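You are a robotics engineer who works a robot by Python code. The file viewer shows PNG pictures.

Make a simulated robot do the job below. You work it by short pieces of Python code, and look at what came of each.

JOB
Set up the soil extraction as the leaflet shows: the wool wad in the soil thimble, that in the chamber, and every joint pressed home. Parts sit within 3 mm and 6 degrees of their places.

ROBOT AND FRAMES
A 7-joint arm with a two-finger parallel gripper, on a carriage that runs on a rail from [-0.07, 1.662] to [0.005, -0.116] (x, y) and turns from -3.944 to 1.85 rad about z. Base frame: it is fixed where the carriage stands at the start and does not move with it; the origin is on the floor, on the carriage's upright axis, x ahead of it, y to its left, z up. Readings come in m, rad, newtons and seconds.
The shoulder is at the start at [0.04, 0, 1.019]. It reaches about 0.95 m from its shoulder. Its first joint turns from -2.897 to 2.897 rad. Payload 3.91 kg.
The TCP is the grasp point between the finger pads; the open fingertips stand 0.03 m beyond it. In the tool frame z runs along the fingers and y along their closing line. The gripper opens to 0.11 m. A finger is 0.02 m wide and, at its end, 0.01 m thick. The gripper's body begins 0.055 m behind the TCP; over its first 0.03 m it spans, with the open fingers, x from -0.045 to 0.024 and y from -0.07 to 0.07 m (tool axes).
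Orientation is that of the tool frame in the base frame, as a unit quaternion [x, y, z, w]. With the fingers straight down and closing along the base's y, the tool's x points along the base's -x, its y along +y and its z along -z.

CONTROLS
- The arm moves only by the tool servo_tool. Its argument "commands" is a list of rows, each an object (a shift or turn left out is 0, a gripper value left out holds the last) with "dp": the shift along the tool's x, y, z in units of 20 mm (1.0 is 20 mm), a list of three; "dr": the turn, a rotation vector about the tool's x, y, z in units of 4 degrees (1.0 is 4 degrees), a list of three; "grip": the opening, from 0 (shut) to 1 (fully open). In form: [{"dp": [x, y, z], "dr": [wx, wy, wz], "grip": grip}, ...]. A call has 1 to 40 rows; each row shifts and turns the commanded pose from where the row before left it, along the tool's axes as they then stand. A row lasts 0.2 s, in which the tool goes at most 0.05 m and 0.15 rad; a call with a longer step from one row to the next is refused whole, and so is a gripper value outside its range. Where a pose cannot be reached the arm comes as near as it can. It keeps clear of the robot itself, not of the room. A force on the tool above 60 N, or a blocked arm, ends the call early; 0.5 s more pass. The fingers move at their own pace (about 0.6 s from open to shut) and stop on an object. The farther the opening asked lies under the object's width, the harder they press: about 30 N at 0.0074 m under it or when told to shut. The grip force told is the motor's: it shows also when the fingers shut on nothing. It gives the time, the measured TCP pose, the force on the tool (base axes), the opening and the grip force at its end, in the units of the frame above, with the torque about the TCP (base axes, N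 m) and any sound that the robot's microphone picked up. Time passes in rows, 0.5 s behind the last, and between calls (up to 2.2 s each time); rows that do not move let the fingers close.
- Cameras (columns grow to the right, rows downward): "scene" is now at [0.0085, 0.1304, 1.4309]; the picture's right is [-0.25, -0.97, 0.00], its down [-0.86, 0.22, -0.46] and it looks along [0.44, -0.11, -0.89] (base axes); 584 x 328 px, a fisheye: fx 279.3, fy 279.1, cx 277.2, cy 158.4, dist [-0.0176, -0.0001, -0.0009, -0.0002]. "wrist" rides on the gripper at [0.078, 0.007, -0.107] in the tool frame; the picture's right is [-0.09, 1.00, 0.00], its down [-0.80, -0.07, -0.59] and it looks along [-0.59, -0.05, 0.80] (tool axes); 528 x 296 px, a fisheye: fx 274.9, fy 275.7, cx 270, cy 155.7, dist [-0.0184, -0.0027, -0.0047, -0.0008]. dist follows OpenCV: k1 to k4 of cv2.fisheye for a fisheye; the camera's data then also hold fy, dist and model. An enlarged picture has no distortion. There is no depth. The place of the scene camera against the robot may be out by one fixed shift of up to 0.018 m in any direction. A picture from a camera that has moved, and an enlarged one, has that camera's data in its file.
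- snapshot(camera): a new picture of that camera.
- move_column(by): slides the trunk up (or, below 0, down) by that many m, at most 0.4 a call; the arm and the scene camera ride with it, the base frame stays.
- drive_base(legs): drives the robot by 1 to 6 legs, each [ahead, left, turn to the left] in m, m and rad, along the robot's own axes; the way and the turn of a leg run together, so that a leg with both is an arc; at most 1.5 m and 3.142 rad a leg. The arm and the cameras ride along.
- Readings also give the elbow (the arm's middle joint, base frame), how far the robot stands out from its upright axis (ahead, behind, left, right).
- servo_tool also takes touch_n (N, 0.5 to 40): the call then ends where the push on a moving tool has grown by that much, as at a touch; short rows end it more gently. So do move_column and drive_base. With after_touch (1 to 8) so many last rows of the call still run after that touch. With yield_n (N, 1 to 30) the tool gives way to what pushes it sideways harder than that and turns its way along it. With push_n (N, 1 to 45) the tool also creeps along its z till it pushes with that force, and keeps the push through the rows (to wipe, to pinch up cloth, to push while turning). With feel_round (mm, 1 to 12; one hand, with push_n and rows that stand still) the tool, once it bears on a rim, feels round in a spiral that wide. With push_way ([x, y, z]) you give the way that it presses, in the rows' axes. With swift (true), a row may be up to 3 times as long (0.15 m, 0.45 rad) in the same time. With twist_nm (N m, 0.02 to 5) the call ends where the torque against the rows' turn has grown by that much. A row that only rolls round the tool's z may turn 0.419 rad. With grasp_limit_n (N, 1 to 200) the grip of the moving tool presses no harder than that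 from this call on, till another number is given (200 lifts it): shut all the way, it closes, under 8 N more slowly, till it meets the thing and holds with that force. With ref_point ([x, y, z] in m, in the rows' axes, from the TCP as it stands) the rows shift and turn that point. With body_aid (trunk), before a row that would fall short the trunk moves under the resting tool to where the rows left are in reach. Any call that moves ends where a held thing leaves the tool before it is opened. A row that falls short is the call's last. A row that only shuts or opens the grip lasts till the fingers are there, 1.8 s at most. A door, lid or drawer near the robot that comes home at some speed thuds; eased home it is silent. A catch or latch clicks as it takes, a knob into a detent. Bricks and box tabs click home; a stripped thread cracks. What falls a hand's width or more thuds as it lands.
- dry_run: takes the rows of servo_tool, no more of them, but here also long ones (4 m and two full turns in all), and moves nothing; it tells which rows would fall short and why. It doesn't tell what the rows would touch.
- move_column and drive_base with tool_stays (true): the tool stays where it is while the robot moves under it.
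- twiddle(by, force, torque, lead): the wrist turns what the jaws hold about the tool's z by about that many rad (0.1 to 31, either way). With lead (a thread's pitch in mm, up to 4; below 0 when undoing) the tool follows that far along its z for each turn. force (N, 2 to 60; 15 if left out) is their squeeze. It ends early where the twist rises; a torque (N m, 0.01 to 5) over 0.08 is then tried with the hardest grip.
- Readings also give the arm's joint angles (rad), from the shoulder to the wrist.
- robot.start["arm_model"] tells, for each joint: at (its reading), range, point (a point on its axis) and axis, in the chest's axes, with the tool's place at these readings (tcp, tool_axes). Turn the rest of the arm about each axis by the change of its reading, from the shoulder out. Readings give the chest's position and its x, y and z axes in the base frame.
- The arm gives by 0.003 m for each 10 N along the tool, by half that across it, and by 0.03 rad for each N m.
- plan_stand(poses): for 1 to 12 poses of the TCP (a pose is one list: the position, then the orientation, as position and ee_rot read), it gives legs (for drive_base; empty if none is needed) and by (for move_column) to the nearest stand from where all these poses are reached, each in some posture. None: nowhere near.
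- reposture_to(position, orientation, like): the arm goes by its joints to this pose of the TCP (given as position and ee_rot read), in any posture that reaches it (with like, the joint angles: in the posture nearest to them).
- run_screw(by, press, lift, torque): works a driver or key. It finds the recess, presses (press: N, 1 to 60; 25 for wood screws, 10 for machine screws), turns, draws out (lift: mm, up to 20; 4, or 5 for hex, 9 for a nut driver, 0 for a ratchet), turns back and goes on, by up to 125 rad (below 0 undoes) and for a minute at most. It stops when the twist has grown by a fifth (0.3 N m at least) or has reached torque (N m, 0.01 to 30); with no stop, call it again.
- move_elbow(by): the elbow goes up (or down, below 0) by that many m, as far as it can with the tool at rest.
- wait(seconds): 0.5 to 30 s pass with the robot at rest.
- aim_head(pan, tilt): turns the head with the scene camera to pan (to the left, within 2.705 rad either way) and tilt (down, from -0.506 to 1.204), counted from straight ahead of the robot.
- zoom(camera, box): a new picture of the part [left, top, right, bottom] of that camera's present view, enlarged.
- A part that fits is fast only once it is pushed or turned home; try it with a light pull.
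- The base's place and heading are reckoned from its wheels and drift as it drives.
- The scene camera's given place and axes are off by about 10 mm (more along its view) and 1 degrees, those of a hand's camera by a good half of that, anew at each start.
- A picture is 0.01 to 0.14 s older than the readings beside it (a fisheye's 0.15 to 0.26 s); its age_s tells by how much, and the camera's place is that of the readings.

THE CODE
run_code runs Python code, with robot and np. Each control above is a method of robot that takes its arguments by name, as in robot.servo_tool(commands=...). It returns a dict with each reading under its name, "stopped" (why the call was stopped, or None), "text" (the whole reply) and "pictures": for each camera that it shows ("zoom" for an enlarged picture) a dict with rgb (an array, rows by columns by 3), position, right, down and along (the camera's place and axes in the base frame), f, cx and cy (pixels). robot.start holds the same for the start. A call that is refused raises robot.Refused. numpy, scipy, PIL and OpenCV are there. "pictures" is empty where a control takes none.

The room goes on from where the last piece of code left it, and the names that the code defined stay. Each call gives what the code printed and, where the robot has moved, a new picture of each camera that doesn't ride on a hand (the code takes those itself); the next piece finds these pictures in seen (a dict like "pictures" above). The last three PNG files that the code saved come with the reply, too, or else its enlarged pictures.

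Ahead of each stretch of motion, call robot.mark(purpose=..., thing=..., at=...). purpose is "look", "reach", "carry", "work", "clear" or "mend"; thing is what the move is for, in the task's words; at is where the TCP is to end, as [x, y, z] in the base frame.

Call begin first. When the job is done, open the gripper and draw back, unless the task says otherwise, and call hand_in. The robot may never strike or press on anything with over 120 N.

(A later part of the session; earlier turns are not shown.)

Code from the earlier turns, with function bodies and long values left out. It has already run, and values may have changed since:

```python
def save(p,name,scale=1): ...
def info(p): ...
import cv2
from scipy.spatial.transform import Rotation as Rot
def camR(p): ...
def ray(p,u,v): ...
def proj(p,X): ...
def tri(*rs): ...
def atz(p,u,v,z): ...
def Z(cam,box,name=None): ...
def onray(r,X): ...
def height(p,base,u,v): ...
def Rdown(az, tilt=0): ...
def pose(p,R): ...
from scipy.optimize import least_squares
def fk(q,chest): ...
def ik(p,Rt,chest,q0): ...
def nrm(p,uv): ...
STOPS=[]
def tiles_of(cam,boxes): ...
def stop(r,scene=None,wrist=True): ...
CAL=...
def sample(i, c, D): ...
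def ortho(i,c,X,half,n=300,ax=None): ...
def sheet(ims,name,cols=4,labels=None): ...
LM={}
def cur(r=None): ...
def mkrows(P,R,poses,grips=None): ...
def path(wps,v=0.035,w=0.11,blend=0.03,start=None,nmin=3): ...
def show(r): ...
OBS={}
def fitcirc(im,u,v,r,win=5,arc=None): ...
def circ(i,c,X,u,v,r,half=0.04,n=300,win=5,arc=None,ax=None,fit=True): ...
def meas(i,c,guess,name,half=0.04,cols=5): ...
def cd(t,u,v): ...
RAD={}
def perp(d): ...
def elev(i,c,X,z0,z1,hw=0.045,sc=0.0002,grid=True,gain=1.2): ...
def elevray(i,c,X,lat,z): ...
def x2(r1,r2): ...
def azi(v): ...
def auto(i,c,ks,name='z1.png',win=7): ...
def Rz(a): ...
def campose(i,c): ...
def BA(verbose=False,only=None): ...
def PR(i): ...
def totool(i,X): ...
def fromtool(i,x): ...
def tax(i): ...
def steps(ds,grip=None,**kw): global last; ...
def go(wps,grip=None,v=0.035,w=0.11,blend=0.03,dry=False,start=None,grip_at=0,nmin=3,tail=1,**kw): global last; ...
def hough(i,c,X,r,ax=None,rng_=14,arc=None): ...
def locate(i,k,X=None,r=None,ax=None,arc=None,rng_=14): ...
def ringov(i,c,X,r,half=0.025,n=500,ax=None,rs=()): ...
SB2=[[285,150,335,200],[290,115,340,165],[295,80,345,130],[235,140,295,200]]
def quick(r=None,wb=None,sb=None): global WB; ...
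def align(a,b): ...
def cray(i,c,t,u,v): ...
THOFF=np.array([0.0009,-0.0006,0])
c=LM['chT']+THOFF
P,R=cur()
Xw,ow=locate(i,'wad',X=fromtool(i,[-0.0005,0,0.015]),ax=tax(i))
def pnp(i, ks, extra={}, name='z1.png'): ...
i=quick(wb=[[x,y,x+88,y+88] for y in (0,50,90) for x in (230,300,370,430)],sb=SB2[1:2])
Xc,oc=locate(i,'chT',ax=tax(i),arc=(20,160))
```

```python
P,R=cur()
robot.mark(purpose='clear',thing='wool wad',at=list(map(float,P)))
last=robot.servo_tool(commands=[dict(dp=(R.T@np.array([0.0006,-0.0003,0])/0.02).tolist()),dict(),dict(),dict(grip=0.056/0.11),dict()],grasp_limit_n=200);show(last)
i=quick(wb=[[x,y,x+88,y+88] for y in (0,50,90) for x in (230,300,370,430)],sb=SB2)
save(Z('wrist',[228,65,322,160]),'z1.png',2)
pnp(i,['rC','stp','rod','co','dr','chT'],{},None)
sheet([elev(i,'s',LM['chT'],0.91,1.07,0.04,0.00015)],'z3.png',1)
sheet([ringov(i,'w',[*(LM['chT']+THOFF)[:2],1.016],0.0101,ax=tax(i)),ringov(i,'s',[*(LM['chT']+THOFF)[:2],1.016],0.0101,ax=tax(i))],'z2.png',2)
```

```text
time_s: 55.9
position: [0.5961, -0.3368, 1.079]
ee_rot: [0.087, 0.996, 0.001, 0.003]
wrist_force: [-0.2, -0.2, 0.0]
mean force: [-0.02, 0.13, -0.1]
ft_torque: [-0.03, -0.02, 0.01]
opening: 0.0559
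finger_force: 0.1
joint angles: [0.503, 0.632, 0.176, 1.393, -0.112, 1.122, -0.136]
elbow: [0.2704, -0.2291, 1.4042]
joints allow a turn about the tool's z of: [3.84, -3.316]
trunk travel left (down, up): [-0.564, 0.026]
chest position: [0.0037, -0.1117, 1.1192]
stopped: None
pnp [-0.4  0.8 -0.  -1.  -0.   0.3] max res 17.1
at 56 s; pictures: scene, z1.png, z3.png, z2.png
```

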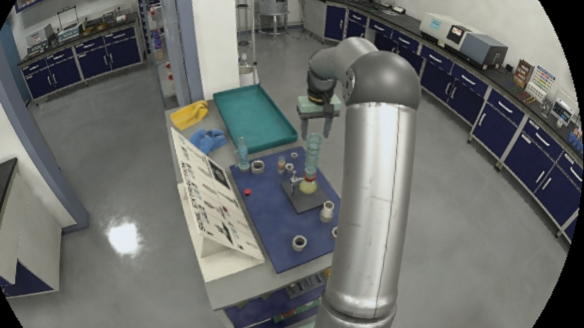

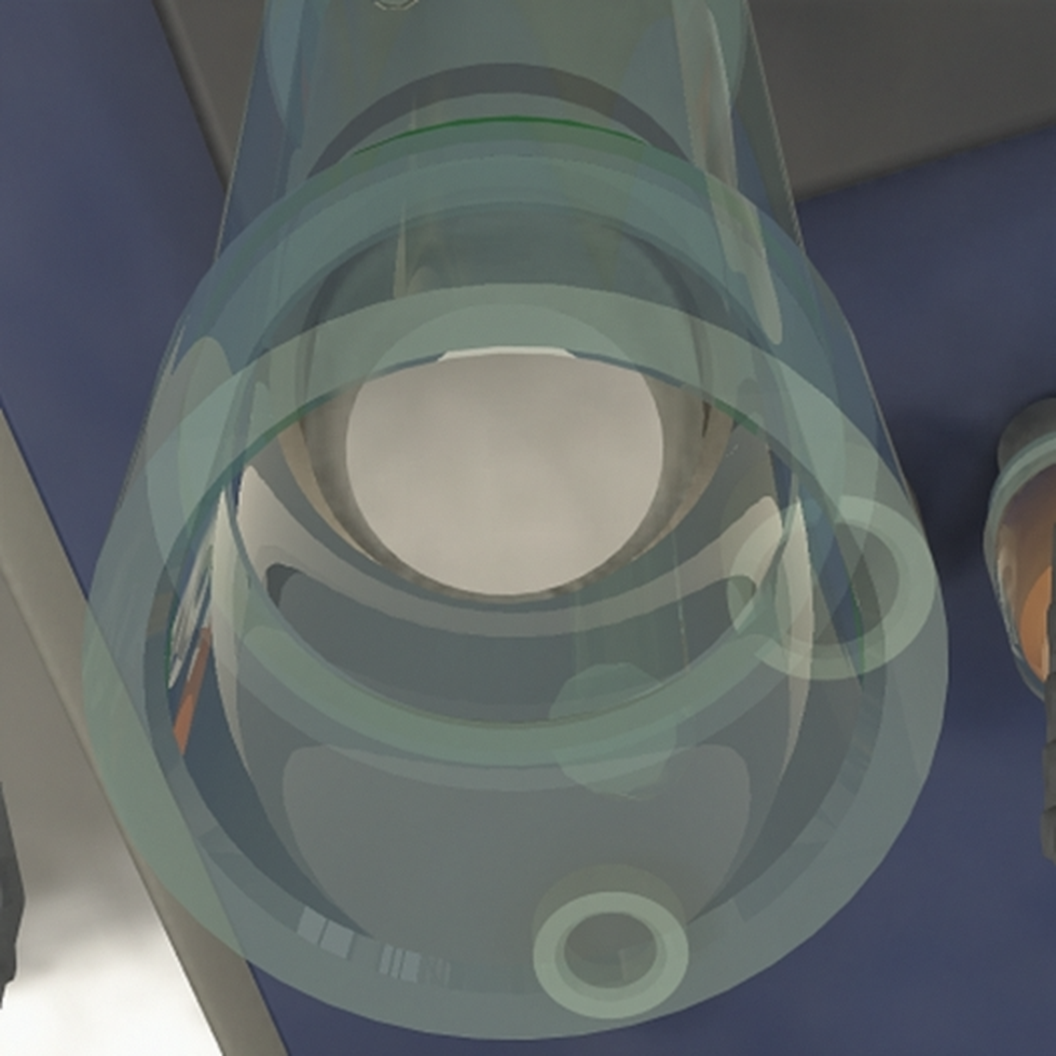

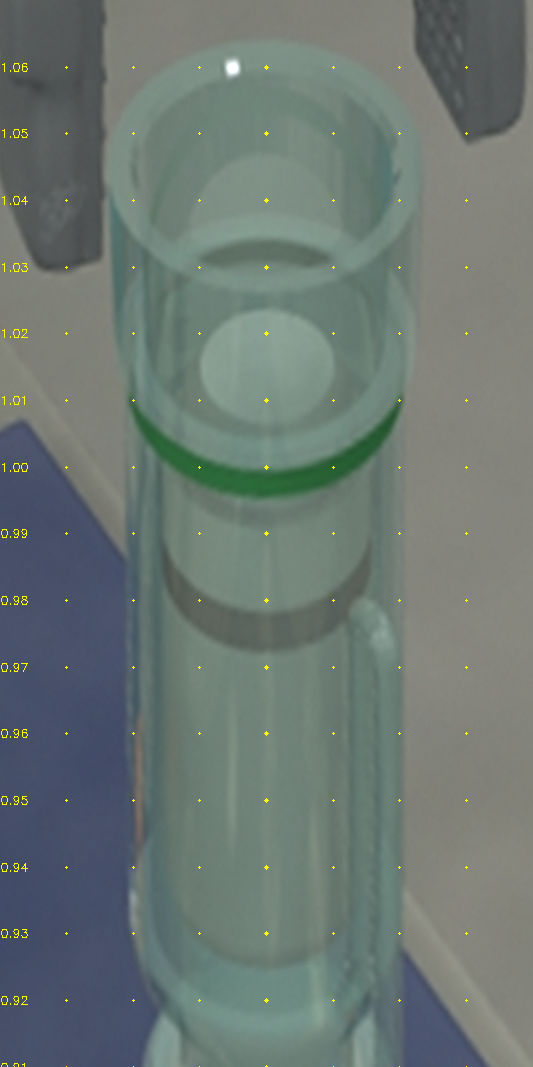

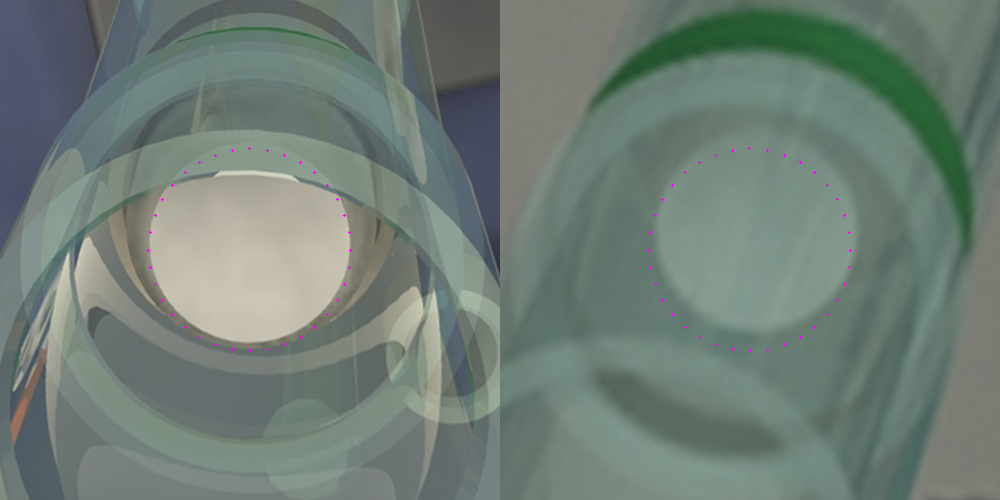

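```python
co=LM['co'].copy(); Rco=Rdown(0,20)
Gco=np.array([co[0],co[1],0.9335])-Rco[:,2]*0.0205; print(Gco,Gco+Rco[:,2]*0.03)
robot.mark(purpose='reach',thing='condenser',at=list(map(float,Gco)))
P,R=cur()
wps=[(P+[0,0,0.035],R),(Gco+[-0.025,-0.01,0.13],Rco),(Gco+[-0.005,0,0.032],Rco)]
go(wps+[(Gco,Rco),(Gco+[0,0,0.08],Rco)],dry=True)
go(wps,blend=0.022,v=0.033,tail=2)
i=quick(wb=[[x,y,x+88,y+88] for y in (0,60) for x in (20,90,160,230,300)],sb=[[220,110,280,170]])
save(STOPS[i]['wf'],'z1.png',2);save(STOPS[i]['s'][0],'z2.png')
X,o=locate(i,'co',rng_=25);print(X,o['X'],o['e']);sheet([o['im']],'z3.png',1)
```

```text
[ 0.7788 -0.1585  0.9528] [ 0.7891 -0.1585  0.9246]
18 every row is in reach
time_s: 59.4
position: [0.7742, -0.1598, 0.9837]
ee_rot: [-0.001, 0.985, -0.003, 0.172]
wrist_force: [-0.6, -1.0, -0.4]
mean force: [0.18, -0.08, 0.12]
ft_torque: [-0.01, -0.01, -0.02]
opening: 0.0559
finger_force: 0.1
joint angles: [0.182, 0.946, 0.211, 1.131, -0.218, 0.74, 0.049]
elbow: [0.3693, -0.1601, 1.3122]
joints allow a turn about the tool's z of: [3.491, -3.491]
trunk travel left (down, up): [-0.564, 0.026]
chest position: [0.0037, -0.1117, 1.1188]
stopped: None
err mm [ 0.3785 -1.2984 -1.0637] deg [-0.3585  0.1898  0.0532]
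[ 0.7841 -0.159   0.9439] [ 0.7856 -0.1591  0.9424] 0.039599993293329305
at 59 s; pictures: scene, z1.png, z2.png, z3.png
```

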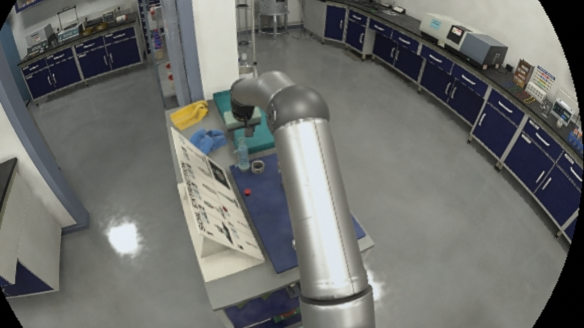

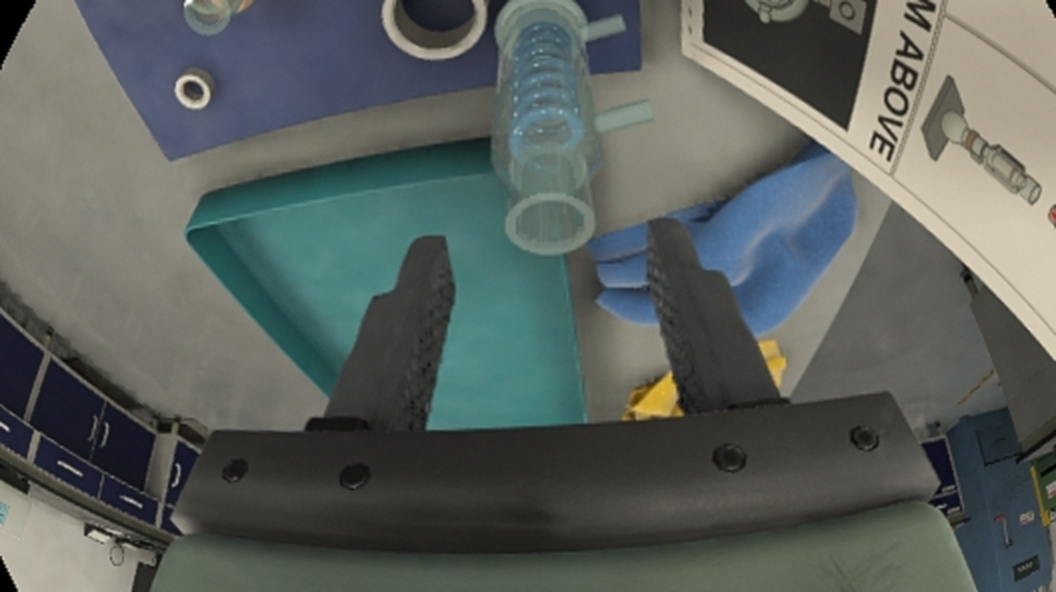

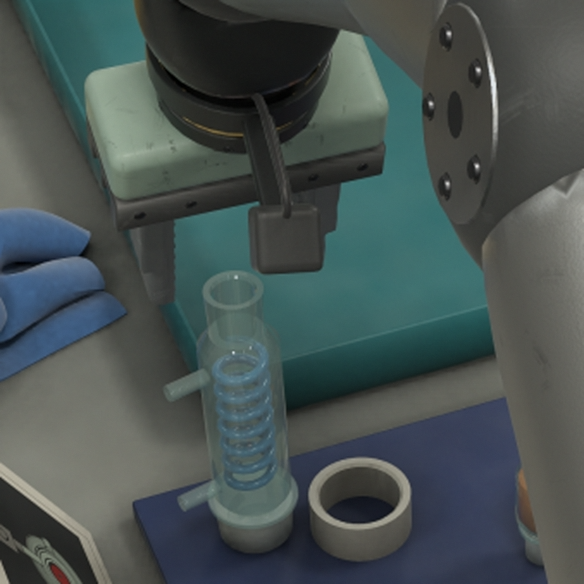

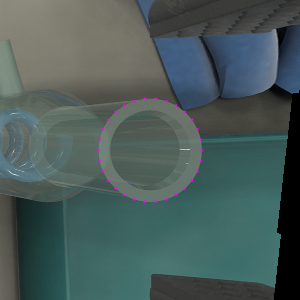

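```python
P,R=cur();D=Gco+[-0.0009,-0.0005,0.0007]-P
steps([D/7]*7+[[0,0,0]]*2,touch_n=3)
i=quick(wb=[[x,y,x+88,y+88] for y in (0,50,100) for x in (20,90,160,230,290)],sb=[[220,120,280,180]])
X,o=locate(i,'co',rng_=25);d=totool(i,X);print(X,o['X'],d,o['e']);iCo0=i
if abs(d[1])<0.0025 and last['stopped'] is None:
    last=robot.servo_tool(commands=[dict(dp=[0,(d[1]+0.0002)/0.02,0],grip=0.036/0.11),dict(grip=0.029/0.11),dict(grip=0.0)]); show(last)
    i=quick(wb=[[x,y,x+88,y+88] for y in (0,50,100) for x in (20,90,160,230,290)],sb=[[220,120,280,180]])
    X,o=locate(i,'co',rng_=25);d=totool(i,X);print(X,o['X'],d,o['e'])
save(STOPS[i]['wf'],'z1.png',2)
sheet([elev(j,'s',LM['co'],0.76,0.99) for j in (iCo0,i)],'z2.png',2)
```

```text
time_s: 61.4
position: [0.7775, -0.1576, 0.9538]
ee_rot: [-0.001, 0.985, -0.003, 0.172]
wrist_force: [0.4, 0.5, 0.8]
mean force: [0.16, -0.28, -0.21]
ft_torque: [0.0, 0.01, 0.02]
opening: 0.0559
finger_force: 0.1
joint angles: [0.173, 0.991, 0.201, 1.126, -0.223, 0.696, 0.058]
elbow: [0.3798, -0.1641, 1.2961]
joints allow a turn about the tool's z of: [3.491, -3.491]
trunk travel left (down, up): [-0.564, 0.026]
chest position: [0.0038, -0.1117, 1.1188]
stopped: None
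moved [  3.3   2.2 -29.9]
[ 0.7843 -0.1591  0.9438] [ 0.7863 -0.1592  0.9424] [-0.003  -0.0015  0.0118] 0.040307592770759015
time_s: 62.4
position: [0.7782, -0.1614, 0.9533]
ee_rot: [-0.001, 0.985, -0.002, 0.171]
wrist_force: [-0.4, -1.0, 0.0]
mean force: [-0.11, 0.33, -0.15]
ft_torque: [0.03, 0.03, 0.03]
opening: 0.0253
finger_force: 29.8
joint angles: [0.176, 0.995, 0.202, 1.124, -0.223, 0.698, 0.052]
elbow: [0.3803, -0.1664, 1.2928]
joints allow a turn about the tool's z of: [3.491, -3.491]
trunk travel left (down, up): [-0.564, 0.026]
chest position: [0.0038, -0.1117, 1.1188]
stopped: None
[ 0.7852 -0.1614  0.9444] [ 0.7881 -0.1616  0.9424] [-0.0036 -0.      0.0107] 0.23629774153858563
at 62 s; pictures: scene, z1.png, z2.png
```

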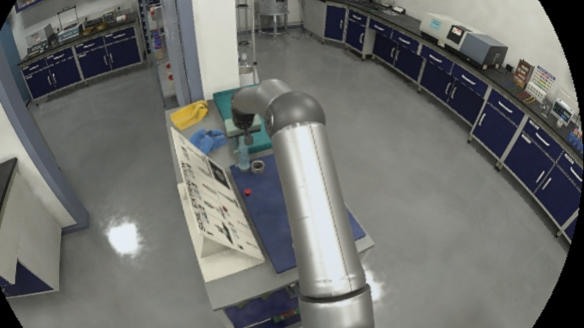

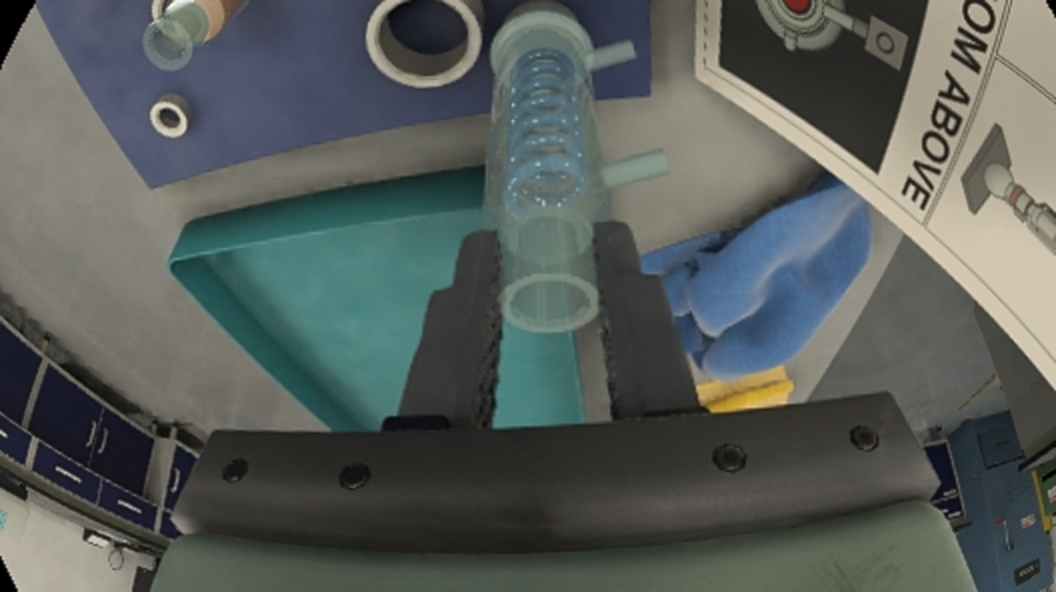

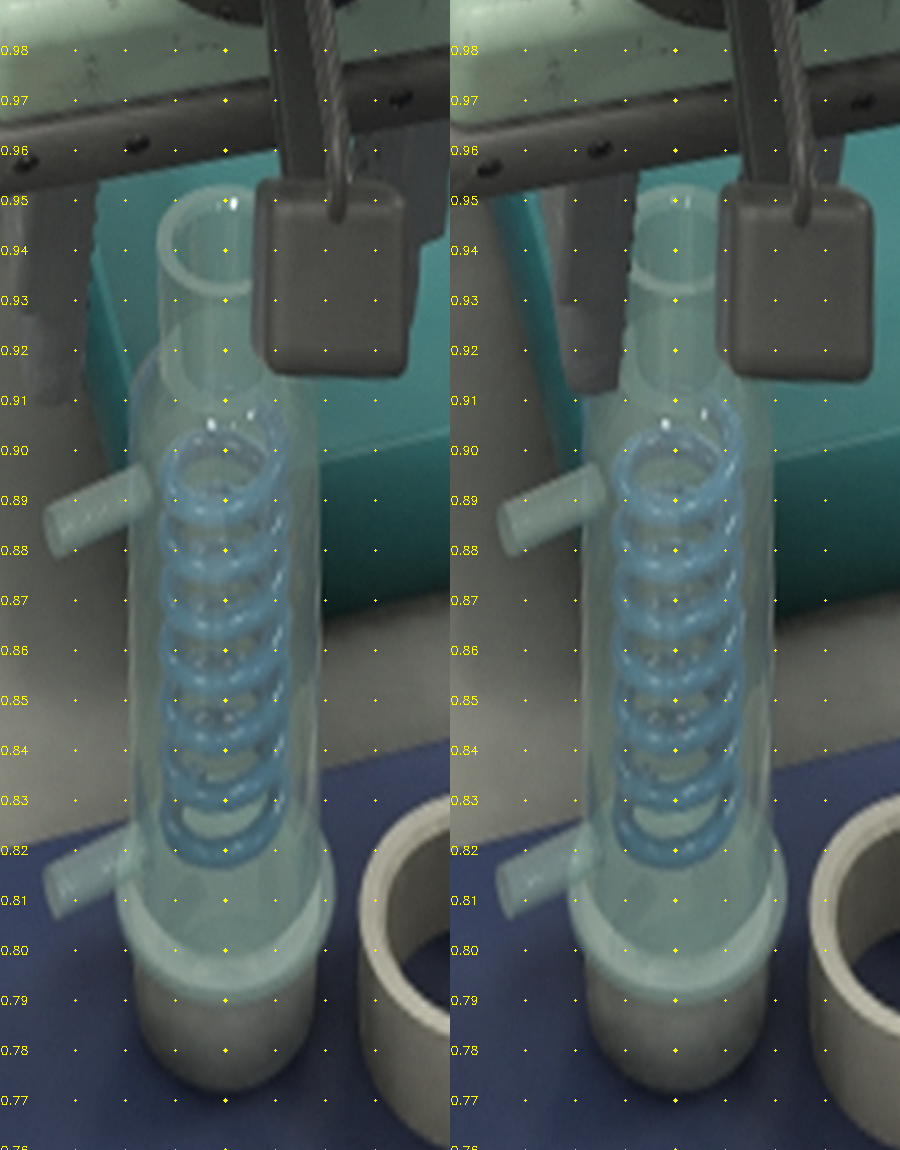

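```python
iCo=i
pnp(iCo,['rC','rE','dr'],{},None)
oT=hough(iCo,'w',LM['co'],RAD['co'],rng_=20);print(oT['X'],oT['r'])
coT=totool(iCo,oT['X']);coB=totool(iCo,[LM['co'][0],LM['co'][1]-0.0004,0.788]);print(coT,coB)
P,R=cur();Rp=Rz(-14)@PR(iCo)[1];a=Rp@(coB-coT);a/=np.linalg.norm(a);Rp=align(a,np.array([0,0,-1.]))@Rp
c=LM['chT'];Ph=np.array([c[0],c[1],1.058])-Rp@coB;print(Ph)
robot.mark(purpose='carry',thing='condenser',at=list(map(float,Ph-[0,0,0.036])))
wps=[(P+[0,0,0.06],R),([0.69,-0.235,1.25],Rz(7)@Rp),(Ph+[0,0,0.035],Rp),(Ph,Rp)]
go(wps,dry=True,blend=0.025,v=0.03)
go(wps,blend=0.025,v=0.03,tail=2)
SB3=[[285,150,335,200],[290,115,340,165],[295,80,345,130],[295,45,345,95],[235,140,295,200]]
i=quick(wb=[[x,y,x+88,y+88] for y in (0,50,100) for x in (230,290,360)],sb=SB3)
save(STOPS[i]['wf'],'z1.png',2)
def hax(i):
    y=PR(i)[1][:,1]*[1,1,0];y/=np.linalg.norm(y);return (y,np.array([y[1],-y[0],0]))
sheet([ringov(iCo,'w',fromtool(iCo,coB),0.0175,half=0.03,ax=hax(iCo)),ringov(i,'w',fromtool(i,coB),0.0175,half=0.03,ax=hax(i)),ringov(i,'w',c,0.0236,half=0.03,ax=hax(i))],'z2.png',3)
sheet([elev(i,'s',c,1.0,1.23,0.045,0.0002)],'z3.png',1)
```

```text
pnp [ 0.6  2.1 -1.8 -1.5  0.3 -1.9] max res 0.3
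[ 0.7861 -0.1594  0.9424] 0.013625335567974342
[-0.0038 -0.      0.011 ] [0.0484 0.0014 0.1563]
[ 0.5889 -0.3342  1.2215]
21 every row is in reach
time_s: 66.8
position: [0.5865, -0.3331, 1.2201]
ee_rot: [0.121, 0.978, -0.024, 0.168]
wrist_force: [-0.7, -0.5, -1.7]
mean force: [0.56, -0.05, -1.11]
ft_torque: [0.01, 0.04, 0.0]
opening: 0.0254
finger_force: 29.6
joint angles: [0.555, 0.337, 0.204, 1.489, -0.038, 0.981, -0.11]
elbow: [0.1874, -0.1914, 1.468]
joints allow a turn about the tool's z of: [3.316, -3.491]
trunk travel left (down, up): [-0.564, 0.026]
chest position: [0.0038, -0.1118, 1.119]
stopped: None
err mm [-2.3553  1.1481 -1.3722] deg [ 0.2066  0.1994 -0.1341]
at 67 s; pictures: scene, z1.png, z2.png, z3.png
```

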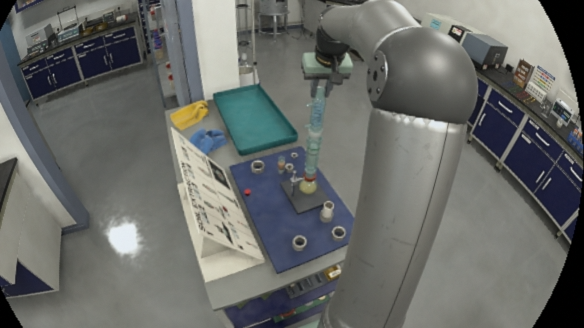

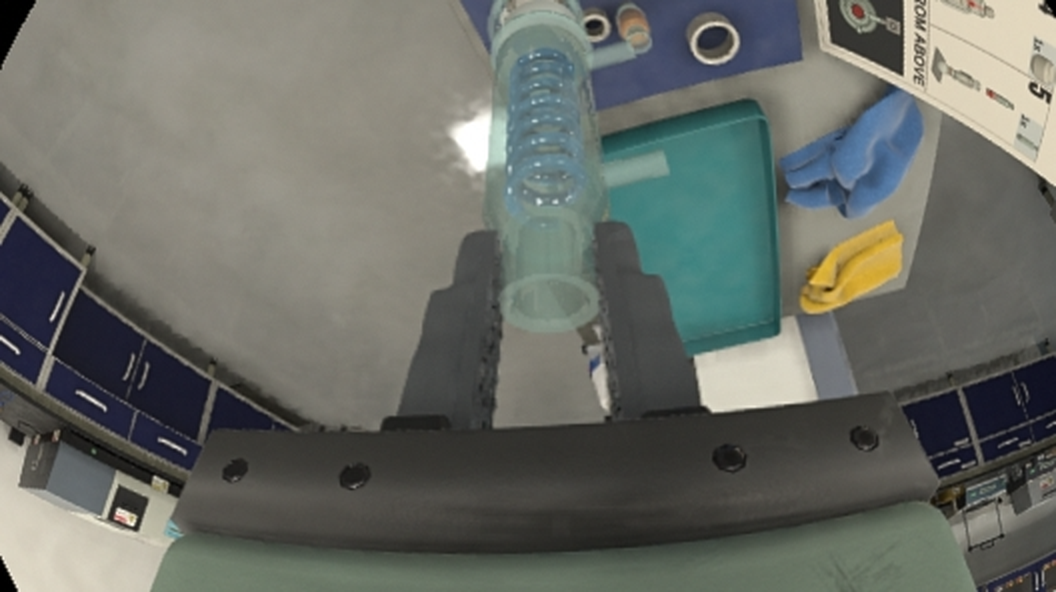

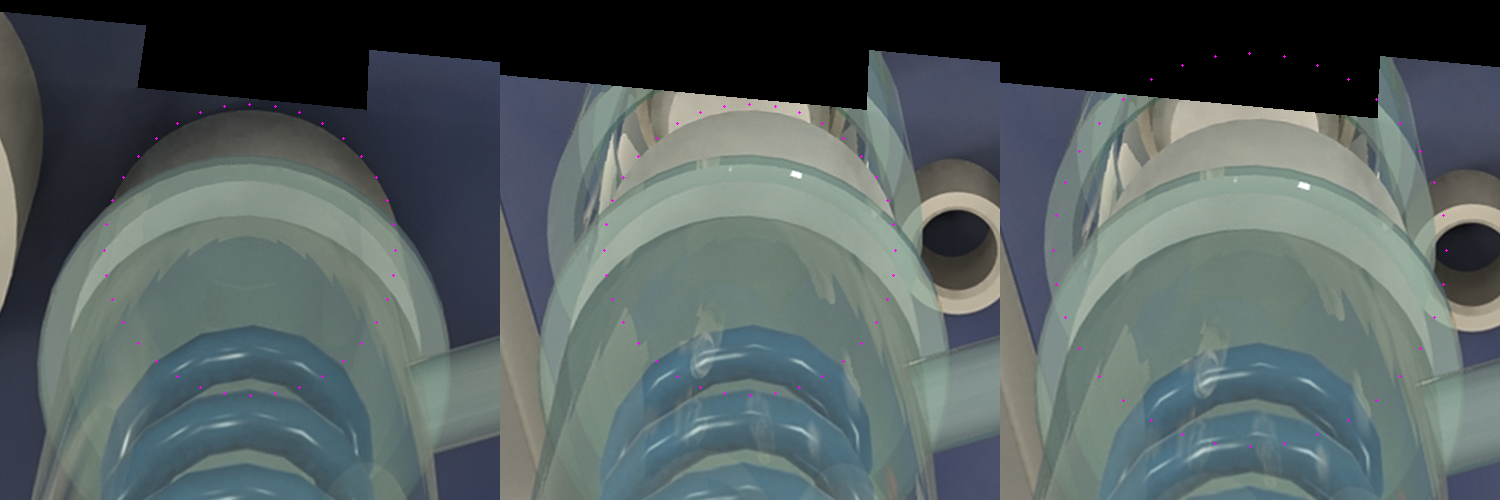

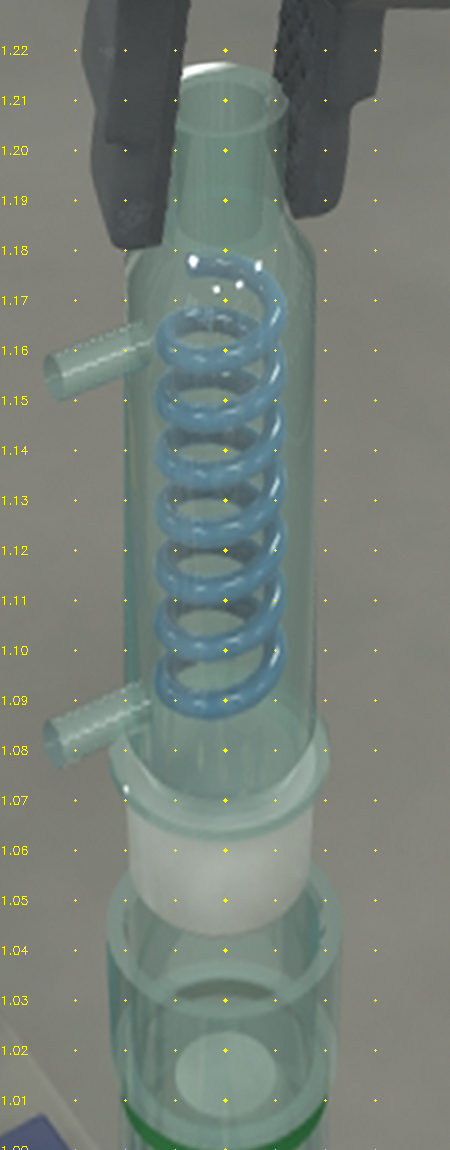

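```python
STOPS[i]['w']+=tiles_of('wrist',[[200,0,340,40],[150,0,400,60],[400,0,528,100]])
oc=hough(i,'w',LM['chT'],RAD['chT'],hax(i),10,(0,180))
pnp(i,['rC','rD','dr'],{'chT':oc},'z1.png')
print(fromtool(i,coB),fromtool(i,coT),LM['chT'])
im=np.ascontiguousarray(np.clip(ortho(i,'w',fromtool(i,coT)-[0,0,0.042],0.05,600)*1.2,0,255).astype(np.uint8))
a=np.radians(azi(LM['rod']-LM['fl']));print(np.degrees(a))
for rr in (0.02,0.03,0.04): cv2.circle(im,(int(300+rr*6000*np.cos(a)),int(300-rr*6000*np.sin(a))),2,(255,0,255),-1)
sheet([im],'z2.png',1)
```

```text
pnp [ 0.5  1.4  1.  -1.6 -1.1 -2. ] max res 0.3
[ 0.5937 -0.3333  1.0576] [ 0.594  -0.3336  1.212 ] [ 0.5959 -0.3361  1.0465]
92.6442820032073
at 67 s; pictures: z1.png, z2.png
```

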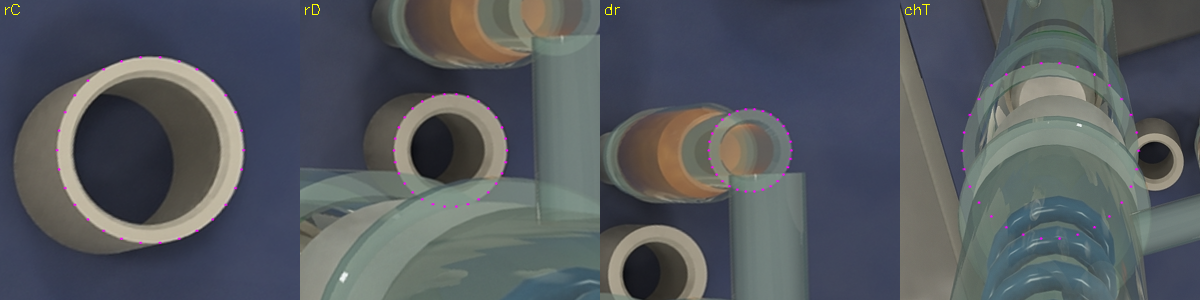

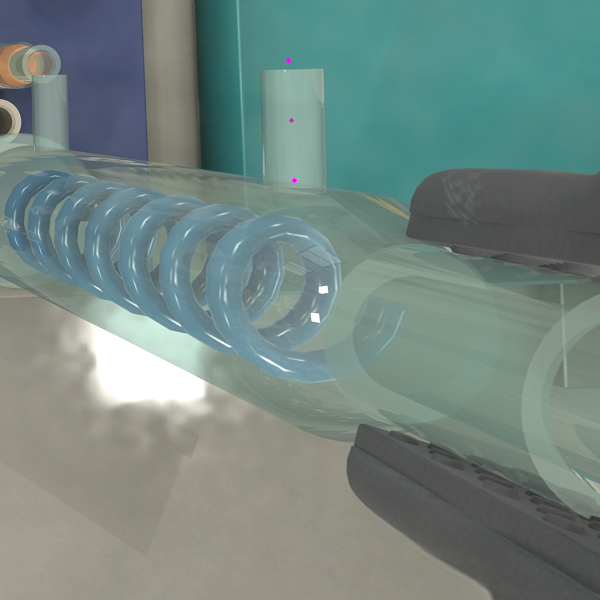

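```python
steps([[0.0013,-0.0015,-0.002],[0.0009,-0.0011,-0.003]]+[[0,0,-0.004]]*6+[[0,0,-0.003]]*4,touch_n=8)
i=quick(wb=[[230,0,318,88],[230,100,318,188]],sb=SB3)
save(STOPS[i]['wf'],'z1.png',2)
sheet([elev(i,'s',LM['chT'],0.98,1.21,0.045,0.0002)],'z3.png',1)
```

```text
time_s: 70.0
position: [0.5896, -0.335, 1.187]
ee_rot: [0.122, 0.977, -0.026, 0.171]
wrist_force: [0.6, 0.6, -1.4]
ft_torque: [-0.08, -0.03, 0.0]
opening: 0.0254
finger_force: 29.8
joint angles: [0.553, 0.361, 0.195, 1.553, -0.042, 0.89, -0.113]
elbow: [0.1924, -0.1951, 1.4629]
joints allow a turn about the tool's z of: [3.84, -3.491]
trunk travel left (down, up): [-0.565, 0.025]
chest position: [0.0038, -0.1117, 1.119]
heard: snap
stopped in row 12: the force on the tool changed by as much as was asked; the commanded pose now lies on the row's line, as far along as the tool got
stopped: stopped in row 12: the force on the tool changed by as much as was asked; the commanded pose now lies on the row's line, as far along as the tool got
moved [  3.1  -1.9 -33.1]
at 70 s; pictures: scene, z1.png, z3.png
```

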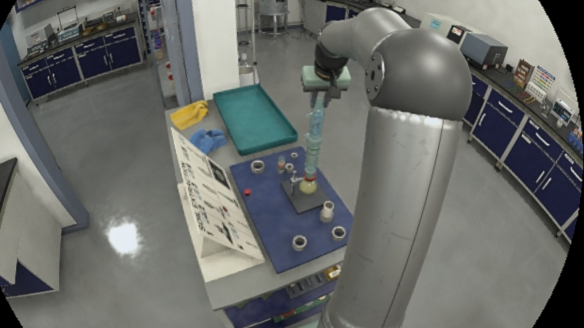

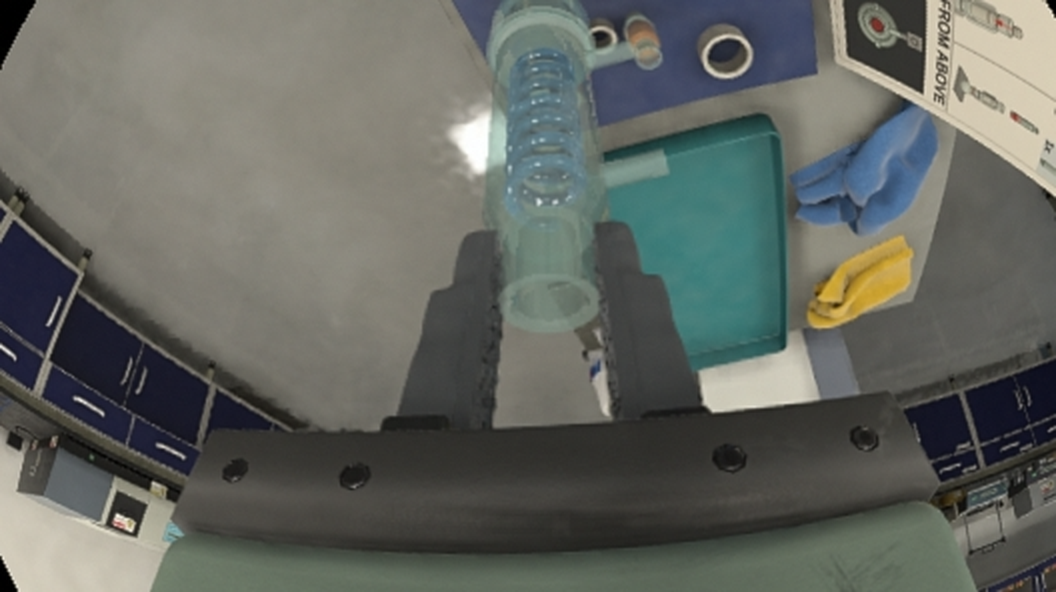

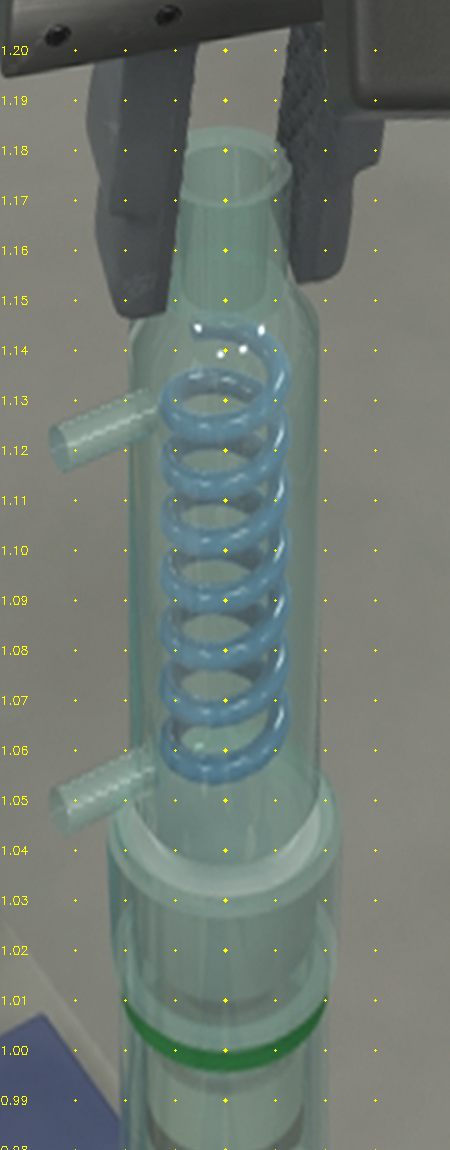

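```python
robot.mark(purpose='work',thing='condenser joint in the chamber',at=list(map(float,cur()[0])))
steps([[0,0,0.001],[0,0,0.001],[0,0,0],[0,0,0]])
def body_pts(q,chest):
    P,R,J=fk(q,chest);pts=[]
    for a,b,r,n in [(J[1],J[3],0.065,'upper'),(J[3],J[4],0.06,'fore1'),(J[4],J[5],0.05,'fore2'),(J[5],P-R[:,2]*0.10,0.048,'wrist')]:
        for t in np.linspace(0,1,8): pts.append((a+(b-a)*t,r,n))
    for x in (-0.045,0.024):
        for y in (-0.07,0,0.07):
            for z in (-0.055,-0.10): pts.append((P+R@[x,y,z],0,'body'))
    pts.append((P+R@[0.09,0.006,-0.12],0.025,'cam'))
    for x in (-0.01,0.01):
        for y in (-0.04,0.04): pts.append((P+R@[x,y,0.03],0,'tip'))
    return pts
def clear(q,chest,ztop):
    c=LM['chT'];best={}
    for p,r,n in body_pts(q,chest):
        d=np.hypot(max(0,np.hypot(p[0]-c[0],p[1]-c[1])-0.038),max(0,p[2]-ztop))-r
        dl=(p-[0.3977,-0.1076,0.784])@np.array([0.035,-0.864,0.502])-r if p[2]<1.1 else 1
        for k,v in (('stack',d),('leaf',dl)):
            if k not in best or v<best[k][0]: best[k]=(round(float(v),3),n)
    return best
chest=np.array(last['chest position']);qn=np.array(last['joint angles']);dr=LM['dr']
for az,t in [(-14,20),(-40,20),(-60,20),(-60,30),(-75,25),(-90,20),(-90,30),(-50,35)]:
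    Rr=Rdown(az,t);out=[]
    for z in (0.845,0.95,1.05,1.15):
        q,e=ik(np.array([dr[0],dr[1],z])-Rr[:,2]*0.015,Rr,chest,qn);out.append((clear(q,chest,1.18)['stack'],round(e,1)))
    print(az,t,out)
```

```text
time_s: 70.8
position: [0.5895, -0.3349, 1.187]
ee_rot: [0.122, 0.977, -0.026, 0.171]
wrist_force: [2.8, 0.5, -2.0]
mean force: [1.66, -0.49, -2.04]
ft_torque: [-0.09, -0.09, 0.04]
opening: 0.0254
finger_force: 29.8
joint angles: [0.553, 0.36, 0.195, 1.555, -0.04, 0.89, -0.113]
elbow: [0.1905, -0.1949, 1.4631]
joints allow a turn about the tool's z of: [3.84, -3.491]
trunk travel left (down, up): [-0.565, 0.025]
chest position: [0.004, -0.1118, 1.119]
stopped: None
moved [-0.1  0.1  0. ]
-14 20 [((-0.009, 'fore2'), np.float64(0.0)), ((-0.009, 'fore2'), np.float64(0.0)), ((0.01, 'body'), np.float64(0.0)), ((0.037, 'body'), np.float64(0.0))]
-40 20 [((0.011, 'body'), np.float64(0.0)), ((0.011, 'body'), np.float64(0.0)), ((0.011, 'body'), np.float64(0.0)), ((0.031, 'body'), np.float64(0.0))]
-60 20 [((0.029, 'body'), np.float64(0.0)), ((0.029, 'body'), np.float64(0.0)), ((0.029, 'body'), np.float64(0.0)), ((0.042, 'body'), np.float64(0.0))]
-60 30 [((0.025, 'body'), np.float64(0.0)), ((0.025, 'body'), np.float64(0.0)), ((0.025, 'body'), np.float64(0.0)), ((0.04, 'body'), np.float64(0.0))]
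-75 25 [((0.026, 'body'), np.float64(0.0)), ((0.026, 'body'), np.float64(0.0)), ((0.026, 'body'), np.float64(0.0)), ((0.056, 'tip'), np.float64(0.0))]
-90 20 [((0.026, 'body'), np.float64(0.0)), ((0.026, 'body'), np.float64(0.0)), ((0.026, 'body'), np.float64(0.0)), ((0.054, 'tip'), np.float64(0.0))]
-90 30 [((0.034, 'body'), np.float64(0.0)), ((0.034, 'body'), np.float64(0.0)), ((0.034, 'body'), np.float64(0.0)), ((0.053, 'tip'), np.float64(0.0))]
-50 35 [((0.021, 'body'), np.float64(0.0)), ((0.021, 'body'), np.float64(0.0)), ((0.021, 'body'), np.float64(0.0)), ((0.027, 'body'), np.float64(0.0))]
at 71 s; pictures: scene
```

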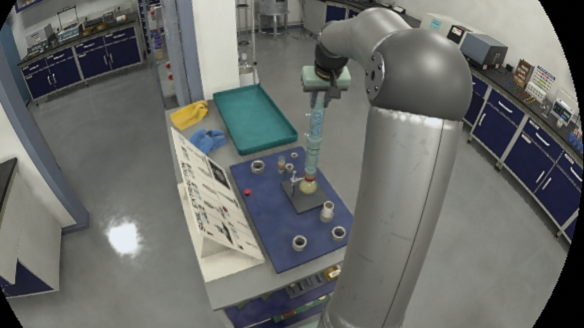

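```python
steps([[0,0,0.001],[0,0,0.001],[0,0,0],[0,0,0]])
Rdr=Rdown(-85,25);Gdr=np.array([dr[0],dr[1],0.833])-Rdr[:,2]*0.019;print(Gdr)
P,R=cur()
wdr=[(P+[0,0,0.05],R),([0.695,-0.25,1.215],Rdown(-75,25)),([0.728,-0.265,1.06],Rdr),(Gdr+[0.002,0.008,0.058],Rdr)]
go(wdr+[(Gdr,Rdr)],dry=True,blend=0.022,v=0.033)
def sim(wps,ztop,**kw):
    P,R,ps=path(wps,**kw);q=np.array(last['joint angles']);ch=np.array(last['chest position'])
    for p,Rn in ps:
        q,e=ik(p,Rn,ch,q);print(np.round(p,3),np.round(q,2),round(e,1),clear(q,ch,ztop))
sim(wdr+[(Gdr,Rdr)],1.178,blend=0.022,v=0.033)
```

```text
time_s: 71.8
position: [0.5896, -0.3347, 1.1884]
ee_rot: [0.123, 0.978, -0.024, 0.169]
wrist_force: [-0.1, 0.2, -0.5]
mean force: [-0.17, 0.03, -2.01]
ft_torque: [0.01, 0.02, -0.01]
opening: 0.0254
finger_force: 30.7
joint angles: [0.553, 0.361, 0.195, 1.545, -0.04, 0.901, -0.113]
elbow: [0.1905, -0.1949, 1.4631]
joints allow a turn about the tool's z of: [3.84, -3.491]
trunk travel left (down, up): [-0.565, 0.025]
chest position: [0.0039, -0.1118, 1.1191]
heard: pop
stopped: None
moved [0.1 0.2 1.4]
[ 0.7197 -0.277   0.8502]
27 every row is in reach
[ 0.59  -0.335  1.196] [ 0.55  0.36  0.2   1.53 -0.04  0.92 -0.11] 0.0 {'stack': (0.002, 'tip'), 'leaf': (1.0, 'upper')}
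[ 0.59  -0.335  1.214] [ 0.55  0.35  0.2   1.49 -0.04  0.97 -0.11] 0.0 {'stack': (0.005, 'tip'), 'leaf': (1.0, 'upper')}
[ 0.592 -0.333  1.234] [ 0.54  0.34  0.19  1.44 -0.05  1.02 -0.07] 0.0 {'stack': (0.024, 'tip'), 'leaf': (1.0, 'upper')}
[ 0.601 -0.325  1.236] [ 0.48  0.35  0.17  1.42 -0.09  1.02  0.06] 0.0 {'stack': (0.027, 'tip'), 'leaf': (1.0, 'upper')}
[ 0.612 -0.317  1.233] [ 0.42  0.37  0.13  1.4  -0.14  1.02  0.22] 0.0 {'stack': (0.024, 'tip'), 'leaf': (1.0, 'upper')}
[ 0.623 -0.308  1.231] [ 0.36  0.39  0.1   1.38 -0.19  1.03  0.38] 0.0 {'stack': (0.022, 'tip'), 'leaf': (1.0, 'upper')}
[ 0.633 -0.3    1.229] [ 0.3   0.42  0.07  1.35 -0.23  1.05  0.53] 0.0 {'stack': (0.02, 'tip'), 'leaf': (1.0, 'upper')}
[ 0.644 -0.291  1.226] [ 0.24  0.45  0.04  1.31 -0.27  1.08  0.67] 0.0 {'stack': (0.017, 'tip'), 'leaf': (1.0, 'upper')}
[ 0.654 -0.283  1.224] [ 0.19  0.49  0.    1.26 -0.3   1.11  0.8 ] 0.0 {'stack': (0.015, 'tip'), 'leaf': (1.0, 'upper')}
[ 0.665 -0.274  1.222] [ 0.14  0.53 -0.03  1.2  -0.32  1.16  0.93] 0.0 {'stack': (0.019, 'tip'), 'leaf': (1.0, 'upper')}
[ 0.675 -0.266  1.219] [ 0.1   0.58 -0.06  1.13 -0.34  1.22  1.05] 0.0 {'stack': (0.03, 'tip'), 'leaf': (1.0, 'upper')}
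[ 0.686 -0.257  1.217] [ 0.06  0.63 -0.08  1.05 -0.35  1.28  1.16] 0.0 {'stack': (0.04, 'tip'), 'leaf': (1.0, 'upper')}
[ 0.695 -0.252  1.207] [ 0.04  0.69 -0.1   0.98 -0.35  1.32  1.25] 0.0 {'stack': (0.047, 'tip'), 'leaf': (1.0, 'upper')}
[ 0.702 -0.253  1.18 ] [ 0.03  0.73 -0.12  0.99 -0.35  1.3   1.31] 0.0 {'stack': (0.051, 'tip'), 'leaf': (1.0, 'upper')}
[ 0.709 -0.256  1.149] [ 0.03  0.77 -0.13  0.99 -0.35  1.26  1.35] 0.0 {'stack': (0.051, 'body'), 'leaf': (1.0, 'upper')}
[ 0.716 -0.259  1.118] [ 0.03  0.82 -0.13  0.99 -0.34  1.23  1.4 ] 0.0 {'stack': (0.035, 'body'), 'leaf': (0.294, 'tip')}
[ 0.722 -0.262  1.087] [ 0.03  0.87 -0.14  0.98 -0.34  1.21  1.44] 0.0 {'stack': (0.038, 'body'), 'leaf': (0.282, 'tip')}
[ 0.727 -0.265  1.056] [ 0.03  0.92 -0.15  0.98 -0.34  1.18  1.48] 0.0 {'stack': (0.041, 'body'), 'leaf': (0.262, 'body')}
[ 0.727 -0.266  1.024] [ 0.03  0.95 -0.15  1.01 -0.34  1.12  1.51] 0.0 {'stack': (0.04, 'body'), 'leaf': (0.165, 'cam')}
[ 0.725 -0.267  0.993] [ 0.03  0.98 -0.16  1.04 -0.34  1.06  1.54] 0.0 {'stack': (0.038, 'body'), 'leaf': (0.15, 'cam')}
[ 0.724 -0.268  0.961] [ 0.02  1.02 -0.16  1.06 -0.35  1.01  1.56] 0.0 {'stack': (0.037, 'body'), 'leaf': (0.134, 'cam')}
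[ 0.723 -0.268  0.929] [ 0.02  1.06 -0.16  1.07 -0.35  0.96  1.58] 0.0 {'stack': (0.035, 'body'), 'leaf': (0.119, 'cam')}
[ 0.721 -0.271  0.897] [ 0.02  1.11 -0.17  1.07 -0.35  0.91  1.6 ] 0.0 {'stack': (0.033, 'body'), 'leaf': (0.105, 'cam')}
[ 0.72  -0.274  0.871] [ 0.03  1.15 -0.17  1.06 -0.36  0.88  1.61] 0.0 {'stack': (0.03, 'body'), 'leaf': (0.095, 'cam')}
[ 0.72  -0.276  0.855] [ 0.03  1.18 -0.17  1.06 -0.36  0.86  1.62] 0.0 {'stack': (0.029, 'body'), 'leaf': (0.089, 'cam')}
[ 0.72  -0.277  0.85 ] [ 0.03  1.19 -0.17  1.05 -0.36  0.86  1.62] 0.0 {'stack': (0.028, 'body'), 'leaf': (0.087, 'cam')}
at 72 s; pictures: scene
```

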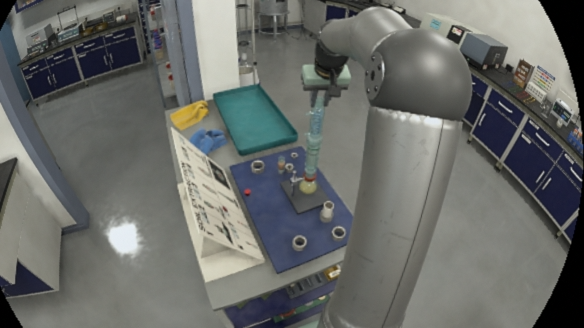

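```python
iS=i
i=quick(wb=[[230,0,318,88],[230,100,318,188]],sb=SB3)
a=elev(iS,'s',LM['chT'],0.84,1.10,0.04,0.0002,grid=False);b=elev(i,'s',LM['chT'],0.84,1.10,0.04,0.0002,grid=False)
sheet([a,b,np.clip(128+4*(b.astype(int)-a),0,255)],'z1.png',3)
def shift(i0,i1,z0,z1,hw=0.026):
    a=elev(i0,'s',LM['chT'],z0,z1,hw,0.0001,grid=False).astype(np.float32);b=elev(i1,'s',LM['chT'],z0-0.005,z1+0.005,hw+0.005,0.0001,grid=False).astype(np.float32)
    m=cv2.matchTemplate(b,a,cv2.TM_CCOEFF_NORMED);_,mx,_,l=cv2.minMaxLoc(m);return (l[0]-50)/10,(50-l[1])/10,round(mx,3)
for n,z0,z1 in [('clamp',0.845,0.868),('chamber',0.97,1.003),('cond',1.07,1.13)]: print(n,shift(iS,i,z0,z1))
```

```text
clamp (0.0, -0.2, 0.998)
chamber (0.0, -0.2, 0.996)
cond (-0.1, 3.5, 0.982)
at 72 s; pictures: z1.png
```

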